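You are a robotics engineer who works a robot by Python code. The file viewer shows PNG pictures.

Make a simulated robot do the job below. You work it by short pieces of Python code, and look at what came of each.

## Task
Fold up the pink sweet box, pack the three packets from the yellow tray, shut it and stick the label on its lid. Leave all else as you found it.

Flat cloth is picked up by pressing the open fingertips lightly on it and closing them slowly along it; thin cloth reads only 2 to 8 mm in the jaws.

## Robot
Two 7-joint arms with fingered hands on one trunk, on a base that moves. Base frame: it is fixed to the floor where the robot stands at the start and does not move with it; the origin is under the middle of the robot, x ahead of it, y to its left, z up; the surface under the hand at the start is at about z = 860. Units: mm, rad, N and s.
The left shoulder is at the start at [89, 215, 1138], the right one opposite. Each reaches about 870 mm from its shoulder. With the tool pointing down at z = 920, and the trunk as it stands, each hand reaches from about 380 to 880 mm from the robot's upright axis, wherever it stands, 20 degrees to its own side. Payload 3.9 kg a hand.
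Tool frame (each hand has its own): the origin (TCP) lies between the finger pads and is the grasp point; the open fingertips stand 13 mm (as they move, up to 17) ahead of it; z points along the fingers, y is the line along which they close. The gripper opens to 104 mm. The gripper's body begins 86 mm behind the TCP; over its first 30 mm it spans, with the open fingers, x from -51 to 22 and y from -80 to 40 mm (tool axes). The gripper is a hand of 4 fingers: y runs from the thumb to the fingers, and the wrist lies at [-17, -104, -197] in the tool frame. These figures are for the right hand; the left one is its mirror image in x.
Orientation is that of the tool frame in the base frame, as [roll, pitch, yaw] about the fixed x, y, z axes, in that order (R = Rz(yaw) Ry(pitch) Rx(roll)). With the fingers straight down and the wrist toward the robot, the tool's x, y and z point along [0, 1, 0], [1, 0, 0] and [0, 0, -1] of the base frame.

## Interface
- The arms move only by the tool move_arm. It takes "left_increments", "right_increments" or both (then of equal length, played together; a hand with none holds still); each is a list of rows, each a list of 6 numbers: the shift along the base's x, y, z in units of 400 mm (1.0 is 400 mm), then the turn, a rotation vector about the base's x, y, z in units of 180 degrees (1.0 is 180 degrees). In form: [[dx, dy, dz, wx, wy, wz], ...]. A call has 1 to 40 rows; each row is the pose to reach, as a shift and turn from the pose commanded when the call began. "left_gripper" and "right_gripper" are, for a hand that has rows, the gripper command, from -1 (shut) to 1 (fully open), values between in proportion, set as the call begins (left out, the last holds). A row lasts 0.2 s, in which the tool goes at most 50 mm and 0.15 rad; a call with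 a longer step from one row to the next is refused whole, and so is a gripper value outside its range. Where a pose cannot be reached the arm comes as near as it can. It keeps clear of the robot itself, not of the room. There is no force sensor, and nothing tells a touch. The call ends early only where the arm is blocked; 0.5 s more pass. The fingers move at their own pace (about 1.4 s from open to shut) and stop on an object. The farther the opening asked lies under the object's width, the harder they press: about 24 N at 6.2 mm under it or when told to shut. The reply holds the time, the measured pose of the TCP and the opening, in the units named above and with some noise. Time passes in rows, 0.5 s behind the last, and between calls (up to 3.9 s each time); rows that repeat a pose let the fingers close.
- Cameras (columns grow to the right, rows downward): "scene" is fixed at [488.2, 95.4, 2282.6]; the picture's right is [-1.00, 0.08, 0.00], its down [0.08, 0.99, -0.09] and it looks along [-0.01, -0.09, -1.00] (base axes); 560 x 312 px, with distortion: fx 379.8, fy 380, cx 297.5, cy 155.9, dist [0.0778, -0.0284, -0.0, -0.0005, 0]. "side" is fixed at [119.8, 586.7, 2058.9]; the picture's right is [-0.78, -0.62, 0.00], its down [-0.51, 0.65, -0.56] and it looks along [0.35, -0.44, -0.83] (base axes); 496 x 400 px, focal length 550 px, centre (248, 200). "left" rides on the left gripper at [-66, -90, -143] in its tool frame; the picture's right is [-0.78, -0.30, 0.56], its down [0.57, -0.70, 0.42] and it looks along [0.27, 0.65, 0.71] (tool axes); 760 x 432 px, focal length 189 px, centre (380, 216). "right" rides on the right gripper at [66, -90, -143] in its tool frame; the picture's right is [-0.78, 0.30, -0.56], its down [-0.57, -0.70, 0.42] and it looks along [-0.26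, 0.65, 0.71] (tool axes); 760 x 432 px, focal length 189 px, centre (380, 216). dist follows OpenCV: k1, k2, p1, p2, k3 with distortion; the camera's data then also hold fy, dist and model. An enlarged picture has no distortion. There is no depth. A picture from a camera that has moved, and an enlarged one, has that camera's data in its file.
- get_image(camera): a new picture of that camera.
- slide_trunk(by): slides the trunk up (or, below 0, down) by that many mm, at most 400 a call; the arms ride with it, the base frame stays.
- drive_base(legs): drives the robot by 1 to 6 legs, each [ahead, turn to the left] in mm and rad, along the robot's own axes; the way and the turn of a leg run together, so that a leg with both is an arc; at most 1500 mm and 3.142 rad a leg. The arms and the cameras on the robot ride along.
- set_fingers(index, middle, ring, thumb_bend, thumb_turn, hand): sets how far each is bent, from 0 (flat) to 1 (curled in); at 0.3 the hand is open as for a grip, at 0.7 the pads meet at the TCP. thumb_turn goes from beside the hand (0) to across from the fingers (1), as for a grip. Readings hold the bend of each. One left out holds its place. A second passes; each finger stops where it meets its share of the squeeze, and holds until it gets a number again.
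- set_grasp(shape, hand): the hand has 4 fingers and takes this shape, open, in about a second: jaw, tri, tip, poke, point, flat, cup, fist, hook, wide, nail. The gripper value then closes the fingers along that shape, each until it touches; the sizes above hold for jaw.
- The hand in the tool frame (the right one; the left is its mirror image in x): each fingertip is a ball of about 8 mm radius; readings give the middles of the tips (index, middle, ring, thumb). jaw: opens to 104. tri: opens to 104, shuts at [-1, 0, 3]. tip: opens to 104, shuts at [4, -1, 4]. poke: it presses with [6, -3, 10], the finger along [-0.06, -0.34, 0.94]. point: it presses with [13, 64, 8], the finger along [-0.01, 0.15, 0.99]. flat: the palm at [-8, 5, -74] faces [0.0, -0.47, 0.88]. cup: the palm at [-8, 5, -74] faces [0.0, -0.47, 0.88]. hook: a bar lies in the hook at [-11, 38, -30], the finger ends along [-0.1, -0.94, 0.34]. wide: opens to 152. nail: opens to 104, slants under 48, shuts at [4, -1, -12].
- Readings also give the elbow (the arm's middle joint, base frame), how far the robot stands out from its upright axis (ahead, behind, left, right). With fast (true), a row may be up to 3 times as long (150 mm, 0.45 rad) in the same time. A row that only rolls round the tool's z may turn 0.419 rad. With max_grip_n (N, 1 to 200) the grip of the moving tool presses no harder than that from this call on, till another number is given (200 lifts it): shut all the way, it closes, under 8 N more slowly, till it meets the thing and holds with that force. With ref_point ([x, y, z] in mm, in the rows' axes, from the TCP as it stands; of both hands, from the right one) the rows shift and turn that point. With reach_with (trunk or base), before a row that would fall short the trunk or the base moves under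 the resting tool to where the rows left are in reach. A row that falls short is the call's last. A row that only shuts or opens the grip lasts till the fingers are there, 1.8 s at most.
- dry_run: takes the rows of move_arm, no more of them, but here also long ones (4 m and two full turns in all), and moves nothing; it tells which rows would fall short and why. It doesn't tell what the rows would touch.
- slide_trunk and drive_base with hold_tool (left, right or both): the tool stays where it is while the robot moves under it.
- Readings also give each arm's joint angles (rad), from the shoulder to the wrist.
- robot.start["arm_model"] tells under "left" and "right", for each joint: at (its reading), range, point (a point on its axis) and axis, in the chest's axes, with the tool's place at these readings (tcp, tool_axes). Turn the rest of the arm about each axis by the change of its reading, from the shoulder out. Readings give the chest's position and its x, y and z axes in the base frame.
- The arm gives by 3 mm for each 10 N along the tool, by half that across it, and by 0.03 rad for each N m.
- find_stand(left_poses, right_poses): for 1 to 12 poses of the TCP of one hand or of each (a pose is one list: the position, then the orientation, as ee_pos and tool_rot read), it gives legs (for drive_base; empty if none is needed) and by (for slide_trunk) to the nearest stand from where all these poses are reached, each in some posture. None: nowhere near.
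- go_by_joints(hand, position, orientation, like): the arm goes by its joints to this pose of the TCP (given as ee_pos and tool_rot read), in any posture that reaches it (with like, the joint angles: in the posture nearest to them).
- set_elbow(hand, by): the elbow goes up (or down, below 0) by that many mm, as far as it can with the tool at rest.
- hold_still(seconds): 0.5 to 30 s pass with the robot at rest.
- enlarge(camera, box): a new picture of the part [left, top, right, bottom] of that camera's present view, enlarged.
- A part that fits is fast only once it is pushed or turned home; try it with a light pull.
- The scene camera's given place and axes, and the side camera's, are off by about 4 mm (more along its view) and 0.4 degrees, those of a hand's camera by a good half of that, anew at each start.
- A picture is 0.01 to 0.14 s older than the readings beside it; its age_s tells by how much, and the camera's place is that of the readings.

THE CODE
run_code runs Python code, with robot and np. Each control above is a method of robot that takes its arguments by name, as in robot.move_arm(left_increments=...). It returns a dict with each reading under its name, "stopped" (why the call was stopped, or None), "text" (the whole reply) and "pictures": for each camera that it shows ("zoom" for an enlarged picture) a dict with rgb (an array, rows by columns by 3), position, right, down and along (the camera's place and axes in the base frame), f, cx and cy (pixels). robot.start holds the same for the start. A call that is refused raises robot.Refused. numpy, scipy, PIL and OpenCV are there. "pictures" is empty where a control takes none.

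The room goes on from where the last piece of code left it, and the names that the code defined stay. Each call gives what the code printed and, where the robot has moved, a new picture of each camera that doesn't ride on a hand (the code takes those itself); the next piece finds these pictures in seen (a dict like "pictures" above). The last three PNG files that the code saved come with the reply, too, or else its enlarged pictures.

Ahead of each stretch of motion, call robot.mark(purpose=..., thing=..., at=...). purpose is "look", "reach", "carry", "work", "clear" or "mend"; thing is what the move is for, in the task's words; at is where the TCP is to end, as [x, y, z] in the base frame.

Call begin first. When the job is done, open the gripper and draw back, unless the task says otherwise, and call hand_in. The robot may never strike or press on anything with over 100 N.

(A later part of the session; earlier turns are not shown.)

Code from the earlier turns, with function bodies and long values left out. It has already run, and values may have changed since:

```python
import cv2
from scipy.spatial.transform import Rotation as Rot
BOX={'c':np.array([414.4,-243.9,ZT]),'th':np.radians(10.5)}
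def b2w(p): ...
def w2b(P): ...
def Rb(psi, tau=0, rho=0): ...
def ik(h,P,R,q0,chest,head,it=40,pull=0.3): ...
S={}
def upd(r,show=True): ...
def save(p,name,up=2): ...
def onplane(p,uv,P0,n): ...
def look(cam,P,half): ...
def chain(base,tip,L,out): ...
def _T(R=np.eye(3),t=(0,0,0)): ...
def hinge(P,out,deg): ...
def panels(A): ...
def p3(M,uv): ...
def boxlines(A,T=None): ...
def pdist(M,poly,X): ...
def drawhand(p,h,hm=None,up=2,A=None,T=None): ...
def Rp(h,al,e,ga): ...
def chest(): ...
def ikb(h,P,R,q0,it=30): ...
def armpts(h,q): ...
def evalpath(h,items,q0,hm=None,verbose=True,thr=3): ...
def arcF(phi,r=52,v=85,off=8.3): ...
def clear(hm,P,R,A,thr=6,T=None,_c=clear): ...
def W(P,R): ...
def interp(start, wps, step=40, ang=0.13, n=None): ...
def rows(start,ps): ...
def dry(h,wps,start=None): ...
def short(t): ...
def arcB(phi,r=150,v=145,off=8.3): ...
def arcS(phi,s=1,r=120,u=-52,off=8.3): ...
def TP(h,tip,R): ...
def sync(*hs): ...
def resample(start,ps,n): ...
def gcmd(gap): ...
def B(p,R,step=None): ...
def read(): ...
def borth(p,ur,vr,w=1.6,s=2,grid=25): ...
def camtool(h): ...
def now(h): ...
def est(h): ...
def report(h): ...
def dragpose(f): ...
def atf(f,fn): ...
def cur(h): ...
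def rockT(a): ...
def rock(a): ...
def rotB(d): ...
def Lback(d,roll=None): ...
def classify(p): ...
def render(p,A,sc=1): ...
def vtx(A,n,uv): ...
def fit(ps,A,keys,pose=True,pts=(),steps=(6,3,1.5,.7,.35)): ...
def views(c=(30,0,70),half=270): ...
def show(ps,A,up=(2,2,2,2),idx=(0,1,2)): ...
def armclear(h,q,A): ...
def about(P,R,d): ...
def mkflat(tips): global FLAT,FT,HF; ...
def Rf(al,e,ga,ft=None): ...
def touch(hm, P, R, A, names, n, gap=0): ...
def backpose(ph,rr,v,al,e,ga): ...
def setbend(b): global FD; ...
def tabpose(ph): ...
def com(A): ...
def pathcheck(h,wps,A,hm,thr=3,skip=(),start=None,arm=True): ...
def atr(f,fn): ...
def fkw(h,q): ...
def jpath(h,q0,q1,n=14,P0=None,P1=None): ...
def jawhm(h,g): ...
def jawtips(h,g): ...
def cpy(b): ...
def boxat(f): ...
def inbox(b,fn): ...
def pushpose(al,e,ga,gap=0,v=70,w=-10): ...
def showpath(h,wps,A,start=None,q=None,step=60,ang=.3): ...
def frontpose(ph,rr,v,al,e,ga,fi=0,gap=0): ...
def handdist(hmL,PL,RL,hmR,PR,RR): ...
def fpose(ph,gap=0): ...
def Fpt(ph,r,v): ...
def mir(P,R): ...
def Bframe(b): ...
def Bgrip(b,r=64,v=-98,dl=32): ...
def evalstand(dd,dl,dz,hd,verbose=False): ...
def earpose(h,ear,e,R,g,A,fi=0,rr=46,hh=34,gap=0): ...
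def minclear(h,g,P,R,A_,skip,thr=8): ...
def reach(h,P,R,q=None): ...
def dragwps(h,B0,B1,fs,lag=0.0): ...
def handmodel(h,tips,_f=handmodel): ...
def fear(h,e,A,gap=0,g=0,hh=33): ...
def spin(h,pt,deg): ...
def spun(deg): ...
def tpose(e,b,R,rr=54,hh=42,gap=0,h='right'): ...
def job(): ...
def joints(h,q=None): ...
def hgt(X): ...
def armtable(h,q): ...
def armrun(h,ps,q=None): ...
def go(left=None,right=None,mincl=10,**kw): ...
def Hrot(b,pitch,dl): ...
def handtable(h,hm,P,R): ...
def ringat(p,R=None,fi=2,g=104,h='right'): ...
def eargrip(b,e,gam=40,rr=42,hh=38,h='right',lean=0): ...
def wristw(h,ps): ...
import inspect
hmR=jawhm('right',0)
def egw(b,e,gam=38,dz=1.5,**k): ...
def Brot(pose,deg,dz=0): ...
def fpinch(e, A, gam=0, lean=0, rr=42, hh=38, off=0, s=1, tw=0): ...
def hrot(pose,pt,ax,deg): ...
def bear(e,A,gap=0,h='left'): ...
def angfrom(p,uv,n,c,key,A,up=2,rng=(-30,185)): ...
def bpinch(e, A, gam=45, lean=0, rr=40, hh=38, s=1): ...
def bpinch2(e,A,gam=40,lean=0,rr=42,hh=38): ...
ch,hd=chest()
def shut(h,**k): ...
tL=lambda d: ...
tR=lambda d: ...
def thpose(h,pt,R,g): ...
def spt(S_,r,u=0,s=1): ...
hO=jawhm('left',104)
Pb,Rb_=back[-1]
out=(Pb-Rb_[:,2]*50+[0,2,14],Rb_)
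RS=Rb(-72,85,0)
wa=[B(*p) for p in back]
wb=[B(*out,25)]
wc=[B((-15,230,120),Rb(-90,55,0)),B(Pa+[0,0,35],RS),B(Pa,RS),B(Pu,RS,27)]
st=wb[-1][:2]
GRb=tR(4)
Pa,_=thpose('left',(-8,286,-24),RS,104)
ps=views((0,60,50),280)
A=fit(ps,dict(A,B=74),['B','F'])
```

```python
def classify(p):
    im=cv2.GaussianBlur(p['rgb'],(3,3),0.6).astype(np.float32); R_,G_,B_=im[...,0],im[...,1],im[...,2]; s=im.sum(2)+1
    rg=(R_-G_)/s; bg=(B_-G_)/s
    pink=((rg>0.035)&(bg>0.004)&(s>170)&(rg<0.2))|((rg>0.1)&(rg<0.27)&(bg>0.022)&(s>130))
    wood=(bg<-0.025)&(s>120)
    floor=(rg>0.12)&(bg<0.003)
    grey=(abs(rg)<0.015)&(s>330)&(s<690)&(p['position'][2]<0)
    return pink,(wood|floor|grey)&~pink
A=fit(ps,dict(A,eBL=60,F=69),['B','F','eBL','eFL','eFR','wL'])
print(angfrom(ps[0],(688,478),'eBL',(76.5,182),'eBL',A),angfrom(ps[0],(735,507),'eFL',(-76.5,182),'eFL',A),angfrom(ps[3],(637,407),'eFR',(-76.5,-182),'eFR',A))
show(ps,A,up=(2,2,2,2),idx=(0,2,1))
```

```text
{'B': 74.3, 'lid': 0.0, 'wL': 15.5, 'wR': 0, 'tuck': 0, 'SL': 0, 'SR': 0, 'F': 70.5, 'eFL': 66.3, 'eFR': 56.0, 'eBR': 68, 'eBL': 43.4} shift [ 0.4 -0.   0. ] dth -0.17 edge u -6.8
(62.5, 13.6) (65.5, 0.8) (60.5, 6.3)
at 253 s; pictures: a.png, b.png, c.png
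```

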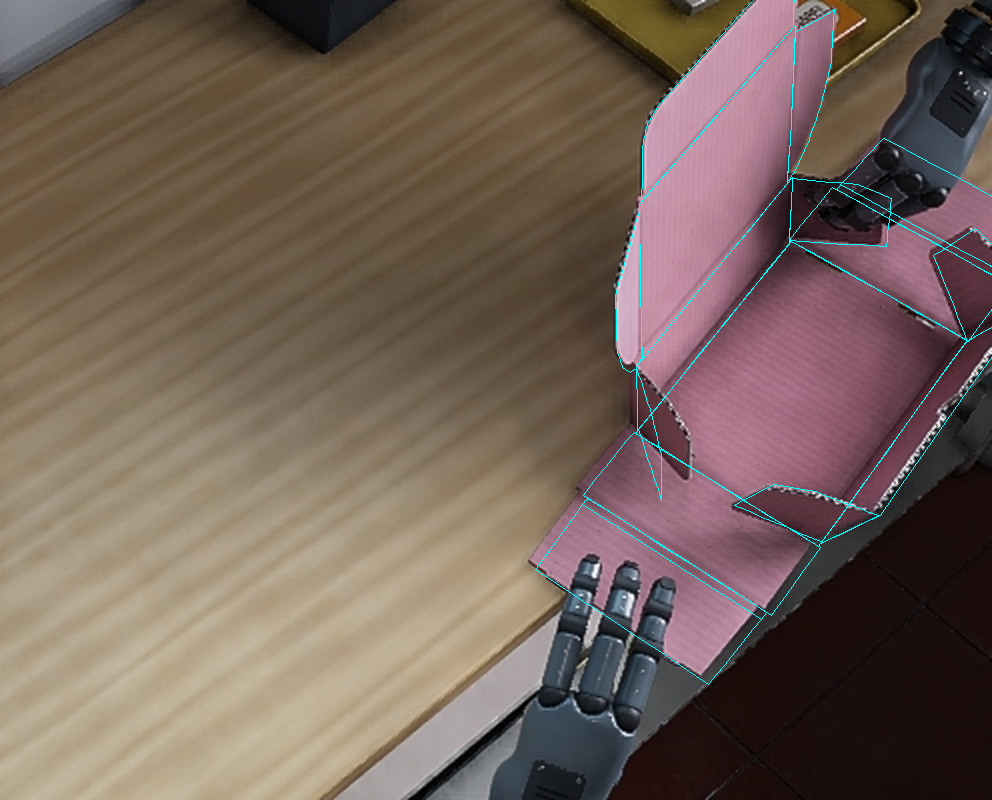

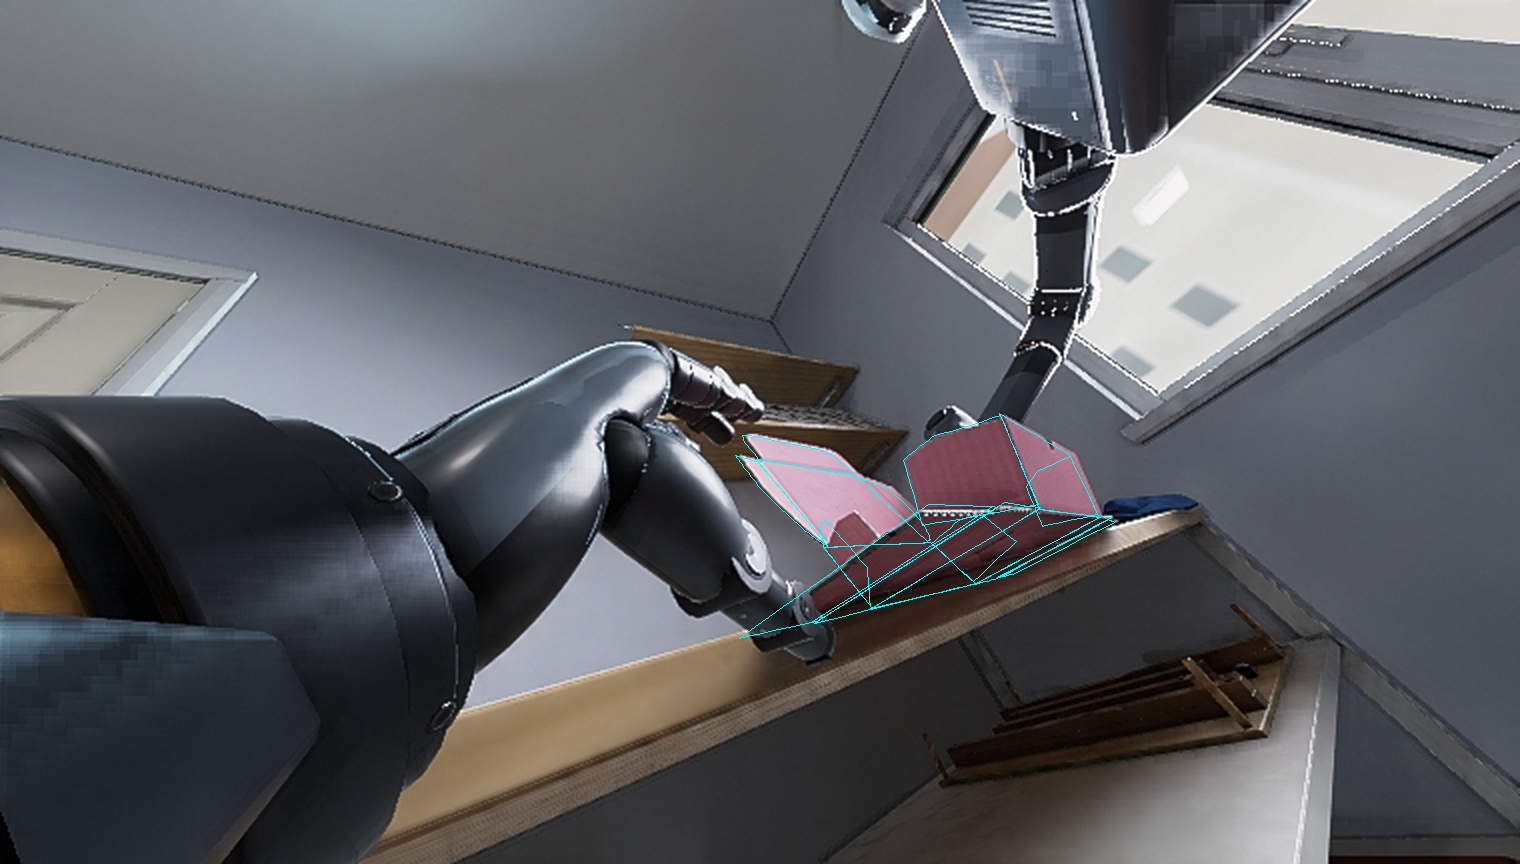

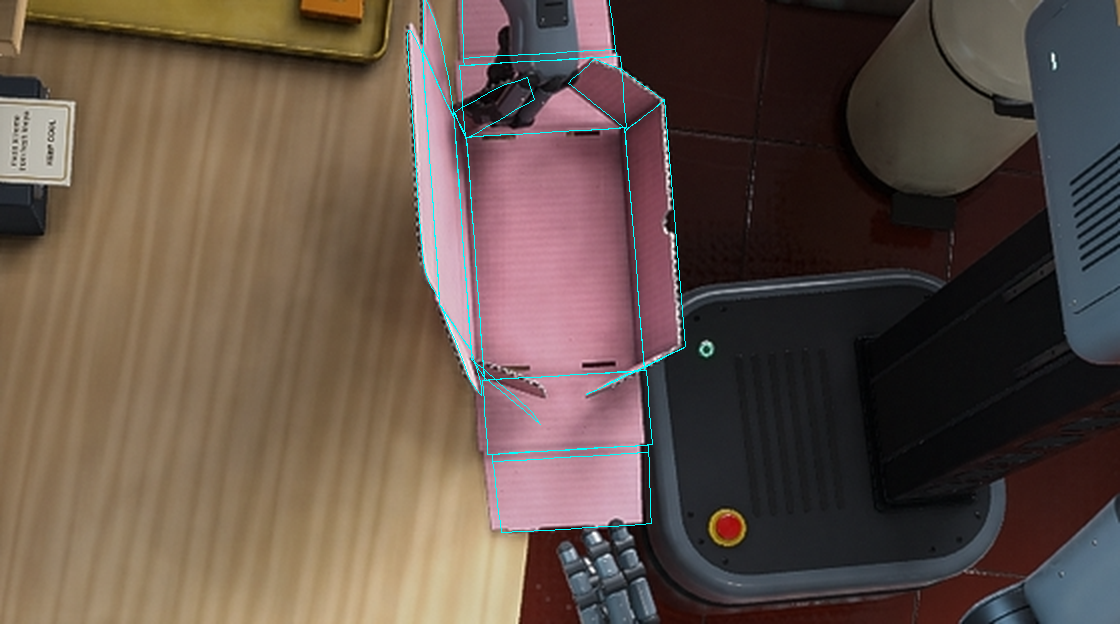

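```python
src=inspect.getsource(fit).replace("        elif k=='th':","        elif k in('tl','tr'):\n            pv=np.array([60,130 if k=='tl' else -130,0.]); w_=b2w(pv); BOX['th']+=np.radians(d*.2); BOX['c']=w_-Rz(BOX['th'])@pv\n        elif k=='th':").replace("['u','v','th']","['u','v','th','tl','tr']").replace("0.5 if abs","0.3 if abs")
exec(src)
A.update(eBL=66,eFL=64,eFR=58,wL=17)
A=fit(ps,A,['B','F'])
print(angfrom(ps[0],(688,478),'eBL',(76.5,182),'eBL',A),angfrom(ps[0],(735,507),'eFL',(-76.5,182),'eFL',A))
show(ps,A,up=(2,2,2,2),idx=(0,1))
print(cur('left')[0],np.degrees(BOX['th']))
```

```text
{'B': 75.0, 'lid': 0.0, 'wL': 17, 'wR': 0, 'tuck': 0, 'SL': 0, 'SR': 0, 'F': 69.1, 'eFL': 64, 'eFR': 58, 'eBR': 68, 'eBL': 66} shift [2.8 0.3 0. ] dth -0.56 edge u -9.5
(65.0, 9.1) (64.0, 5.7)
[-13.07 281.33  35.66] -1.8624999999999836
at 253 s; pictures: a.png, b.png
```

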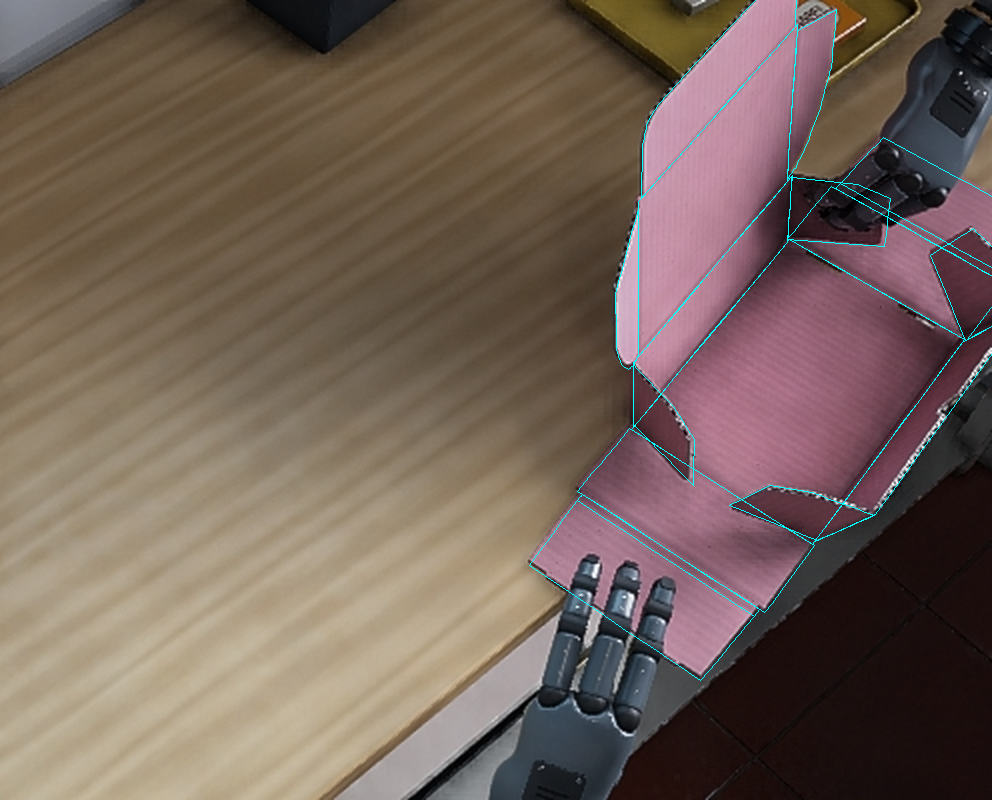

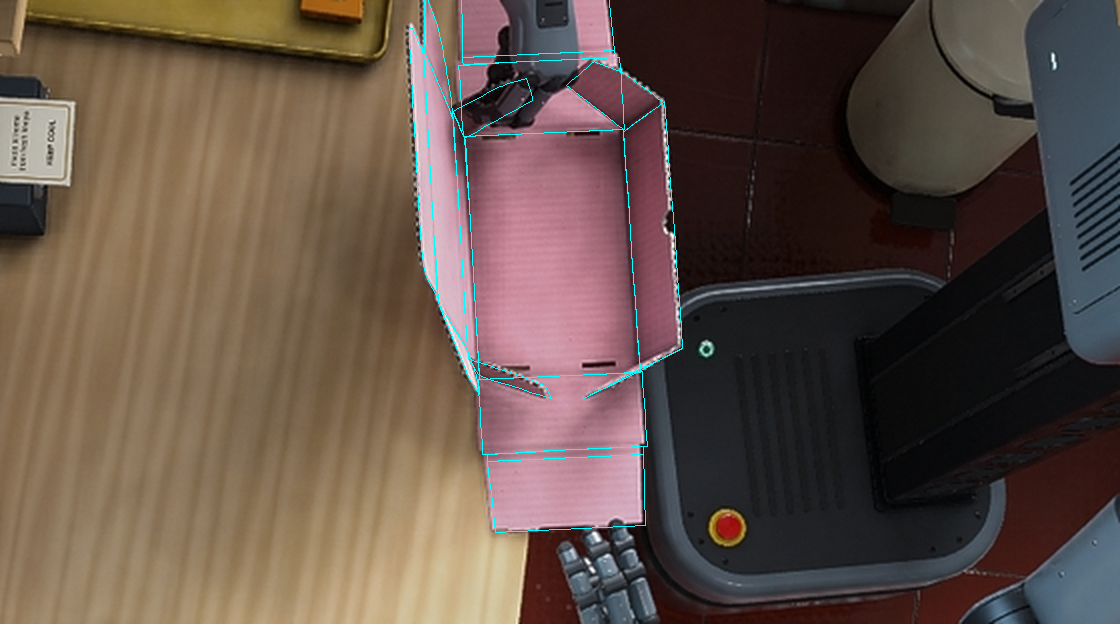

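```python
RS=Rb(-72,86,0)
pts=[(-10,262,-24),(-8,240,-22),(-7,234,-8),(-6,226,7),(-4,214,19),(-2,200,27),(1,185,32),(3,170,34)]
w=[B(*thpose('left',p,RS,104)) for p in pts]
robot.mark(purpose='work',thing='left side wall of the pink sweet box',at=b2w(thpose('left',spt(90,45,5),RS,104)[0]).tolist())
go(left=w)
ps=views((0,60,50),280)
A=fit(ps,dict(A,SL=36,IL=6),['B','F','SL','IL'])
show(ps,A,up=(2,2,2,2),idx=(0,2,3))
```

```text
left arm over table 383 margin 0.19
t 255.6 rows 8
left tcp [  1.5 167.6  94.7] err [-2.5  0.6  1. ] [-0.3 -0.3 -0.3] gap 94.6 tips [[-7.2, 158.0, 153.5], [14.9, 163.4, 154.7], [36.0, 174.0, 155.1], [0.7, 170.3, 33.6]] q [ 0.    0.3   0.01  1.41  2.48 -1.48 -1.81]
{'B': 75.7, 'lid': 0.0, 'wL': 17, 'wR': 0, 'tuck': 0, 'SL': 28.5, 'SR': 0, 'F': 67.0, 'eFL': 64, 'eFR': 58, 'eBR': 68, 'eBL': 66, 'IL': 6.7} shift [-7.  -2.1  0. ] dth 3.32 edge u -3.0
at 256 s; pictures: scene, side, a.png, b.png, c.png
```

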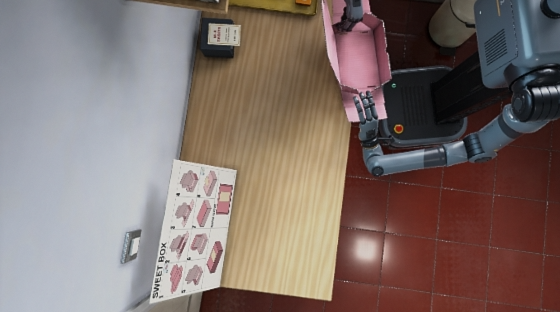

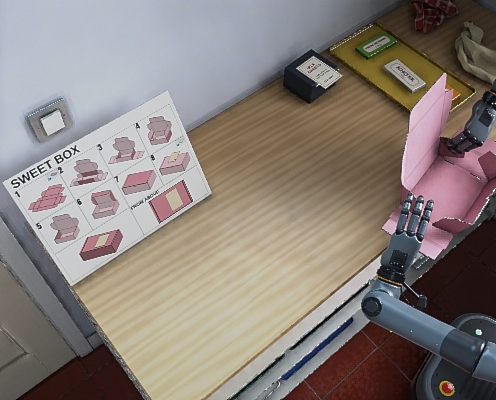

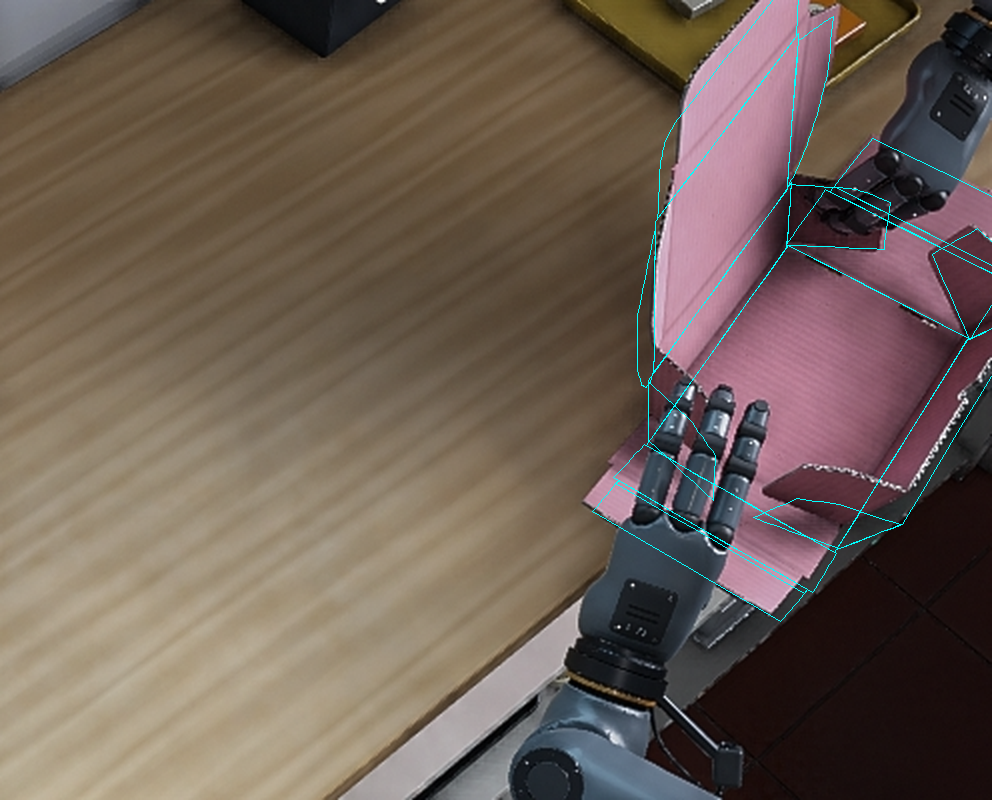

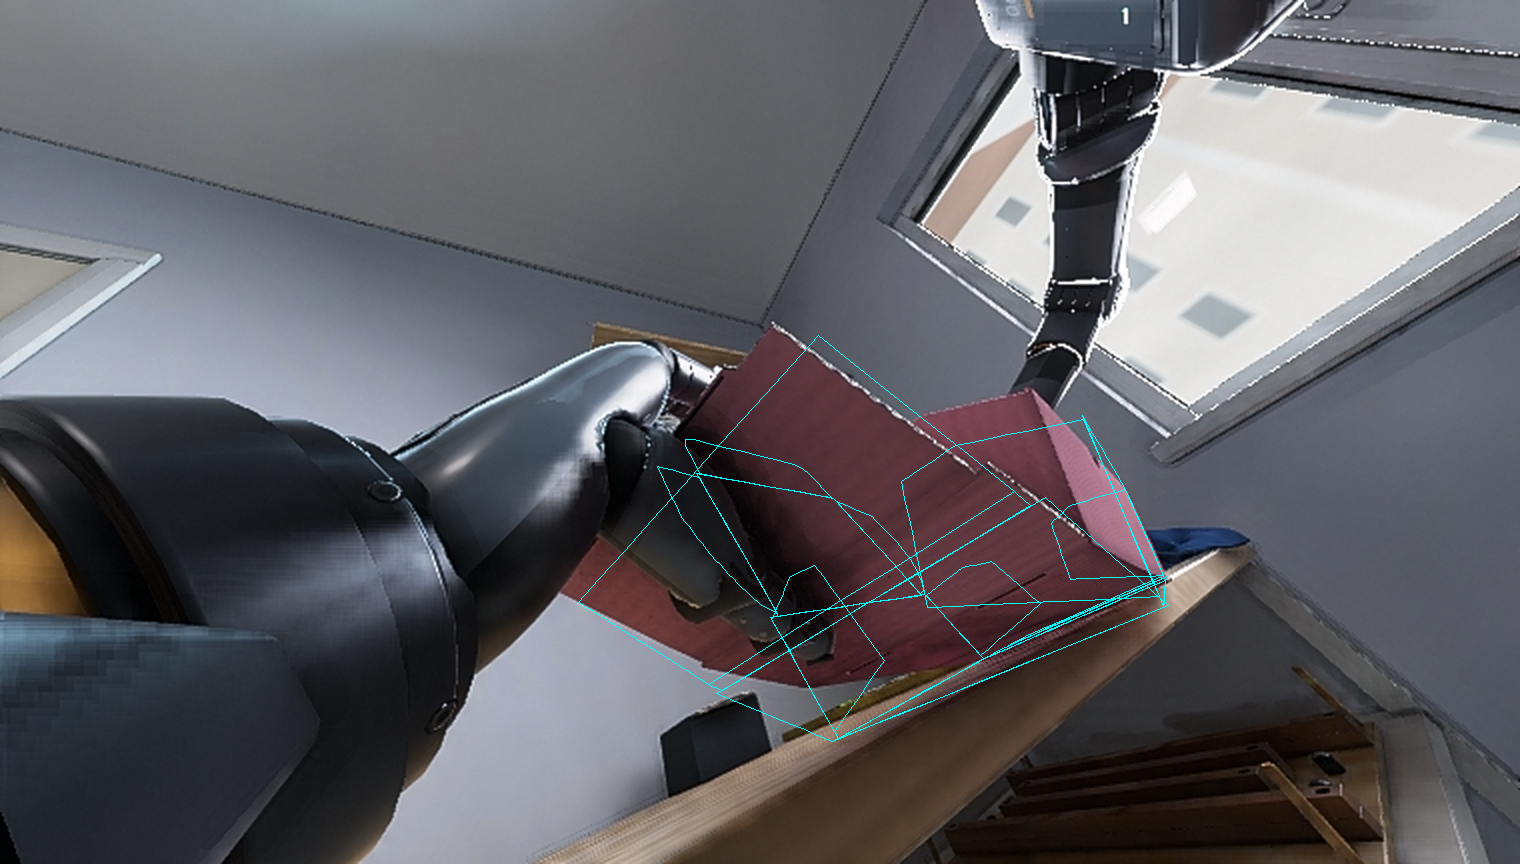

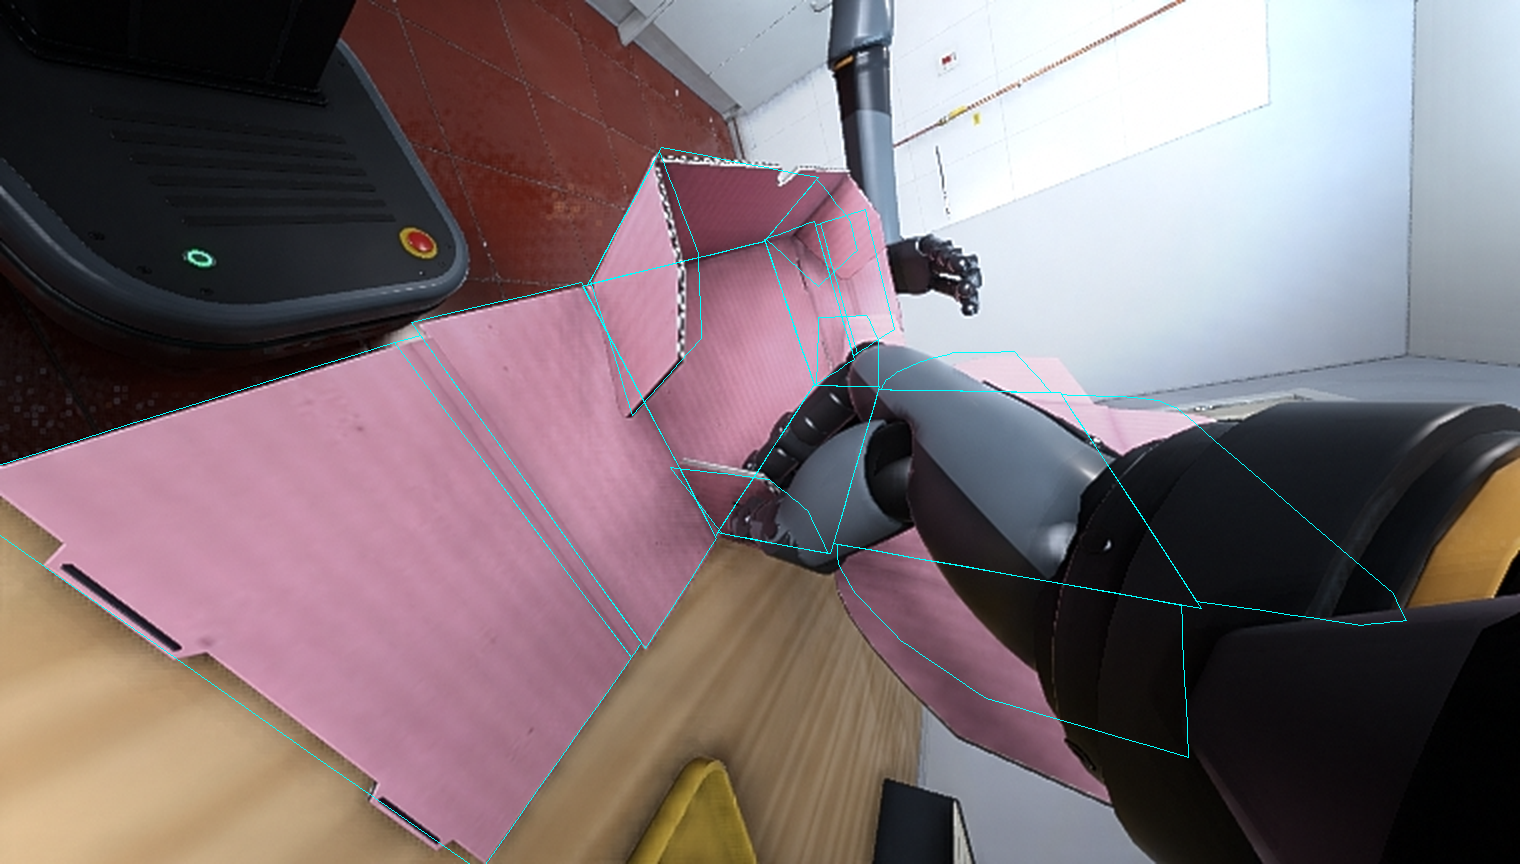

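```python
_panels0=panels
def panels(A):
    r=A.get('roll',0); rl=A.get('rollL',0); pt=A.get('pitch',0)
    if not(r or rl or pt): return _panels0(A)
    out=_panels0(dict(A,SR=A.get('SR',0)+(r if A.get('SR',0)<r+1 else 0),SL=A.get('SL',0)))
    def rot(p,ax,d):
        M=np.eye(4); M[:3,:3]=Rot.from_rotvec(np.array(ax)*np.radians(d)).as_matrix(); M[:3,3]=np.array(p)-M[:3,:3]@np.array(p); return M
    T=rot((0,-115,0),(1,0,0),r)@rot((0,115,0),(-1,0,0),rl)@rot((73.5 if pt>0 else -73.5,0,0),(0,1,0),pt)
    return {k:(T@M,poly) for k,(M,poly) in out.items()}
A=fit(ps,dict(A,roll=6,SL=15,IL=14,F=69),['roll','SL','IL','B','F'],steps=(3,1.5,.7,.35))
print(clear(hO,w2b(est('left')),cur('left')[1],A,12))
show(ps,A,up=(2,2,2,2),idx=(0,2,3))
```

```text
{'B': 75.0, 'lid': 0.0, 'wL': 17, 'wR': 0, 'tuck': 0, 'SL': 12.3, 'SR': 0, 'F': 67.4, 'eFL': 64, 'eFR': 58, 'eBR': 68, 'eBL': 66, 'IL': 15.6, 'roll': 6.0} shift [2.4 1.4 0. ] dth -0.61 edge u -5.0
{'th2-SL': 1.2, 'th3-SL': -1.3, 'th2-stL': -2.6, 'th3-stL': -1.2, 'th1-IL': -3.8, 'th2-IL': -2.7, 'th3-IL': -0.8, 'palm-IL': 5.7}
at 258 s; pictures: a.png, b.png, c.png
```

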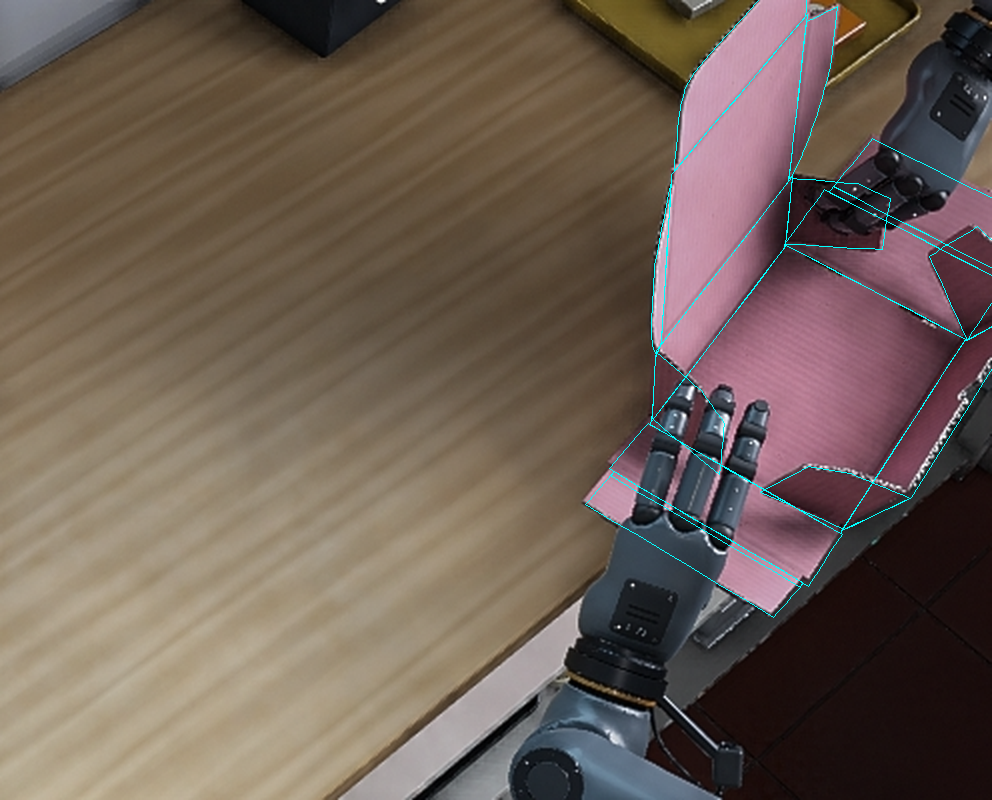

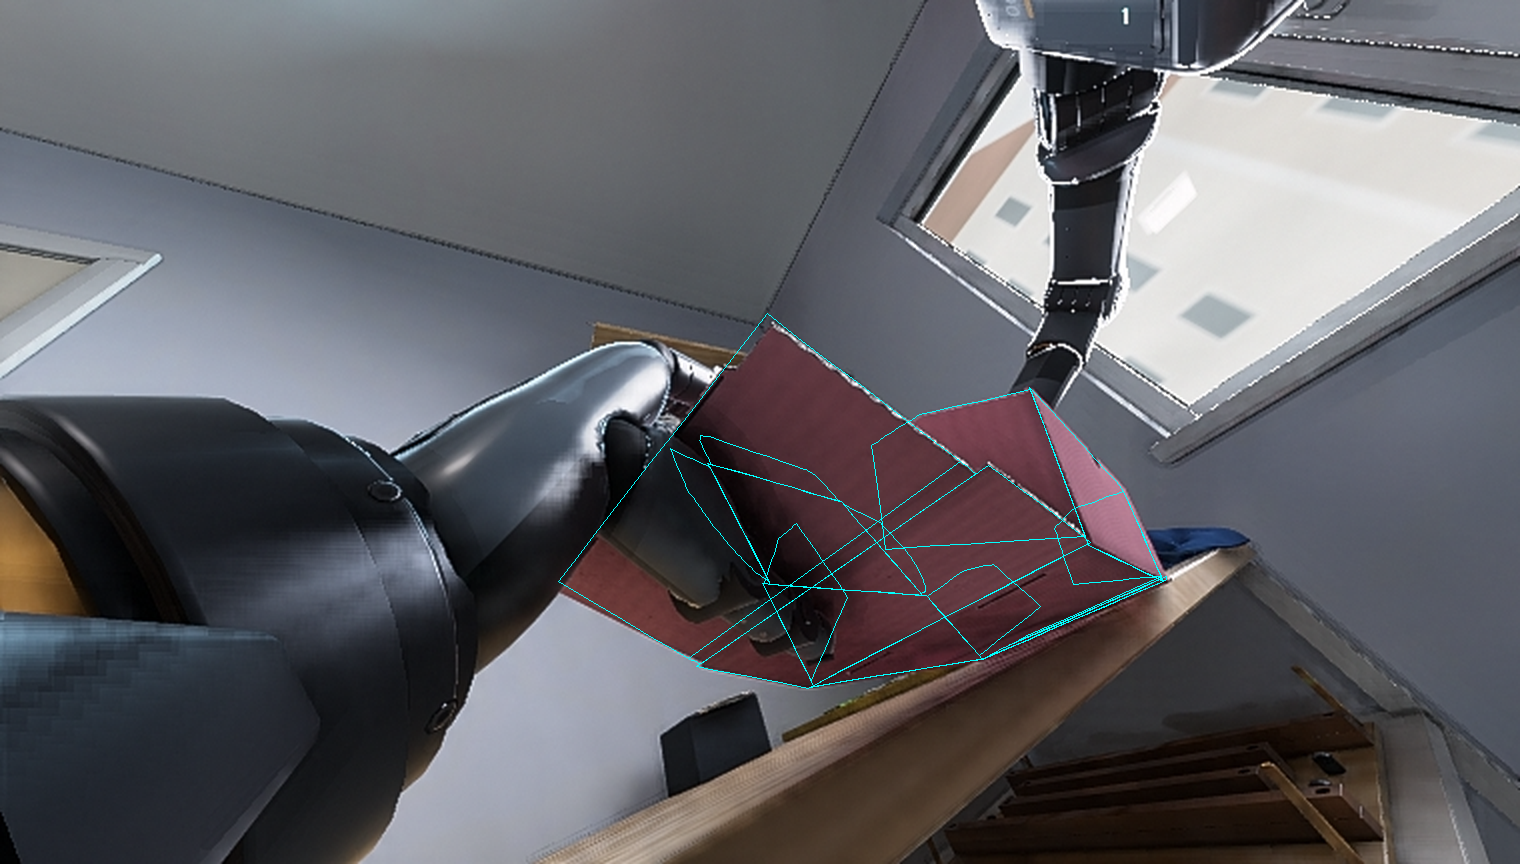

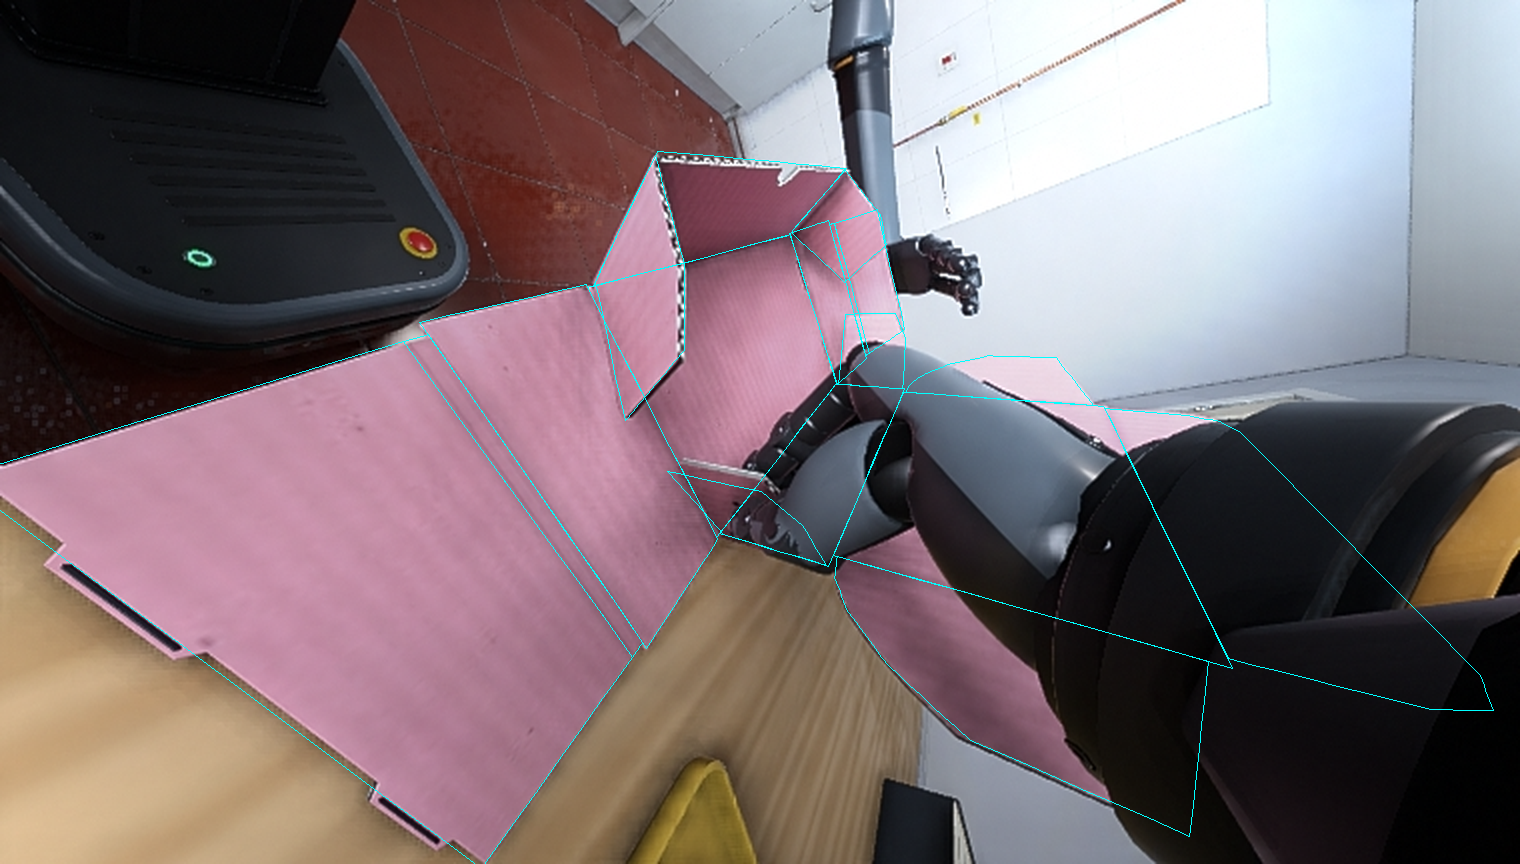

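```python
def edgept(A,u=0,s='L'):
    M,_=panels(A)['I'+s]; return p3(M,(u,256.5*(1 if s=='L' else -1)))[0]
P0,R0=cur('left'); err=w2b(est('left'))-P0; print(P0,err)
E0=edgept(A,P0[0]); sock=R0.T@(E0-(P0+err)); print(E0,sock)
phi0=A['roll']+A['SL']+A['IL']
d0=np.array([0,np.cos(np.radians(phi0)),np.sin(np.radians(phi0))]); sock2=sock+R0.T@d0*4
Rx=lambda d:Rot.from_rotvec([np.radians(d),0,0]).as_matrix()
path1=[]
q=np.array(S['left_joint angles'])
for ro,S_,I_ in [(4.5,16,19),(3,20,23),(1.5,24,27),(0.5,28,30),(0,32,33),(0,36,35),(0,40,36)]:
    A_=dict(A,roll=ro,SL=S_,IL=I_); R=Rx(ro+S_+I_-phi0)@R0; P=edgept(A_,4)-R@sock2
    path1.append((P-err,R)); q,er,m,el=ik('left',*W(P,R)[:2],q,ch,hd,it=25)
    print(S_,I_,P.round(),(P+R@jawtips('left',104)[3]).round(),round(er),round(m,2),armtable('left',q),clear(hO,P,R,A_,6))
```

```text
[ 16.5  166.87  93.72] [-2.34  0.84  0.91]
[ 16.5  239.74  86.42] [ 21.25 -13.   -68.12]
16 19 [  2. 160.  87.] [  1. 169.  28.] 0 0.49 452 {'th2-SL': -0.7, 'th3-SL': -0.2, 'th2-stL': -2.3, 'th3-stL': -0.2, 'th1-IL': -3.8, 'th2-IL': -2.2, 'th3-IL': 0.0, 'palm-IL': 1.8}
20 23 [  2. 154.  81.] [  1. 170.  23.] 0 0.53 469 {'th2-SL': -0.5, 'th3-SL': 0.0, 'th2-stL': -2.3, 'th3-stL': -0.1, 'th1-IL': -3.8, 'th2-IL': -2.2, 'th3-IL': 0.0, 'palm-IL': 1.8}
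24 27 [  2. 149.  75.] [  1. 171.  19.] 0 0.59 487 {'th2-SL': -0.3, 'th3-SL': 0.3, 'th2-stL': -2.2, 'th3-stL': -0.0, 'th1-IL': -3.8, 'th2-IL': -2.2, 'th3-IL': 0.0, 'palm-IL': 1.8}
28 30 [  2. 144.  71.] [  1. 172.  18.] 0 0.63 505 {'th2-SL': -0.1, 'th3-SL': 0.5, 'th2-stL': -2.2, 'th3-stL': -0.0, 'th1-IL': -3.8, 'th2-IL': -2.2, 'th3-IL': 0.0, 'palm-IL': 1.8}
32 33 [  2. 138.  68.] [  1. 172.  19.] 0 0.65 528 {'th2-SL': -0.0, 'th3-SL': 0.6, 'th2-stL': -2.2, 'th3-stL': -0.0, 'th1-IL': -3.8, 'th2-IL': -2.2, 'th3-IL': 0.0, 'palm-IL': 1.8}
36 35 [  2. 133.  68.] [  1. 171.  23.] 0 0.58 551 {'th2-SL': 0.1, 'th3-SL': 0.8, 'th2-stL': -2.2, 'th3-stL': 0.0, 'th1-IL': -3.8, 'th2-IL': -2.2, 'th3-IL': 0.0, 'palm-IL': 1.8}
40 36 [  2. 127.  69.] [  1. 170.  27.] 0 0.52 570 {'th2-SL': 0.1, 'th3-SL': 0.8, 'th2-stL': -2.2, 'th3-stL': 0.0, 'th1-IL': -3.8, 'th2-IL': -2.2, 'th3-IL': 0.0, 'palm-IL': 1.8}
at 260 s; pictures: none, as the robot has not moved
```

```python
sock2=sock+R0.T@d0*7
path1=[]
for k,(ro,S_,I_) in enumerate([(4.5,16,19),(3,20,23),(1.5,24,27),(0.5,28,30),(0,32,33),(0,36,35),(0,40,36)]):
    A_=dict(A,roll=ro,SL=S_,IL=I_); R=Rx(ro+S_+I_-phi0)@R0; P=edgept(A_,16.5)-R@(sock+(sock2-sock)*min(1,(k+1)/2))
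    path1.append((P-err,R))
print([p[0].round() for p in path1])
go(left=[B(*p) for p in path1],ang=0.14)
ps=views((0,60,50),280)
A=fit(ps,dict(A,roll=1,SL=38,IL=36),['roll','SL','IL','B','F'])
print(clear(hO,w2b(est('left')),cur('left')[1],A,12))
show(ps,A,up=(2,2,2,2),idx=(0,2,3))
```

```text
[array([ 16., 159.,  86.]), array([ 16., 152.,  78.]), array([ 16., 146.,  72.]), array([ 16., 141.,  67.]), array([ 16., 136.,  65.]), array([ 16., 131.,  65.]), array([ 16., 126.,  65.])]
left arm over table 452 margin 0.53
t 263.8 rows 7
left tcp [ 14.8 127.8  64.6] err [-1.7  1.9 -0.4] [-0.1 -0.1 -0.3] gap 90.2 tips [[5.6, 81.5, 102.0], [27.9, 83.9, 105.9], [49.5, 90.9, 112.6], [14.8, 167.2, 24.8]] q [-0.01  0.61 -0.26  1.94  1.89 -0.96 -1.48]
{'B': 74.7, 'lid': 0.0, 'wL': 17, 'wR': 0, 'tuck': 0, 'SL': 42.5, 'SR': 0, 'F': 66.0, 'eFL': 64, 'eFR': 58, 'eBR': 68, 'eBL': 66, 'IL': 17.4, 'roll': 1.4} shift [-1.7 -5.3  0. ] dth 0.45 edge u -4.5
{'th1-stL': 10.7, 'th2-stL': 10.8, 'th1-IL': 1.2, 'th2-IL': 9.8, 'palm-IL': -6.4}
at 266 s; pictures: scene, side, a.png, b.png, c.png
```

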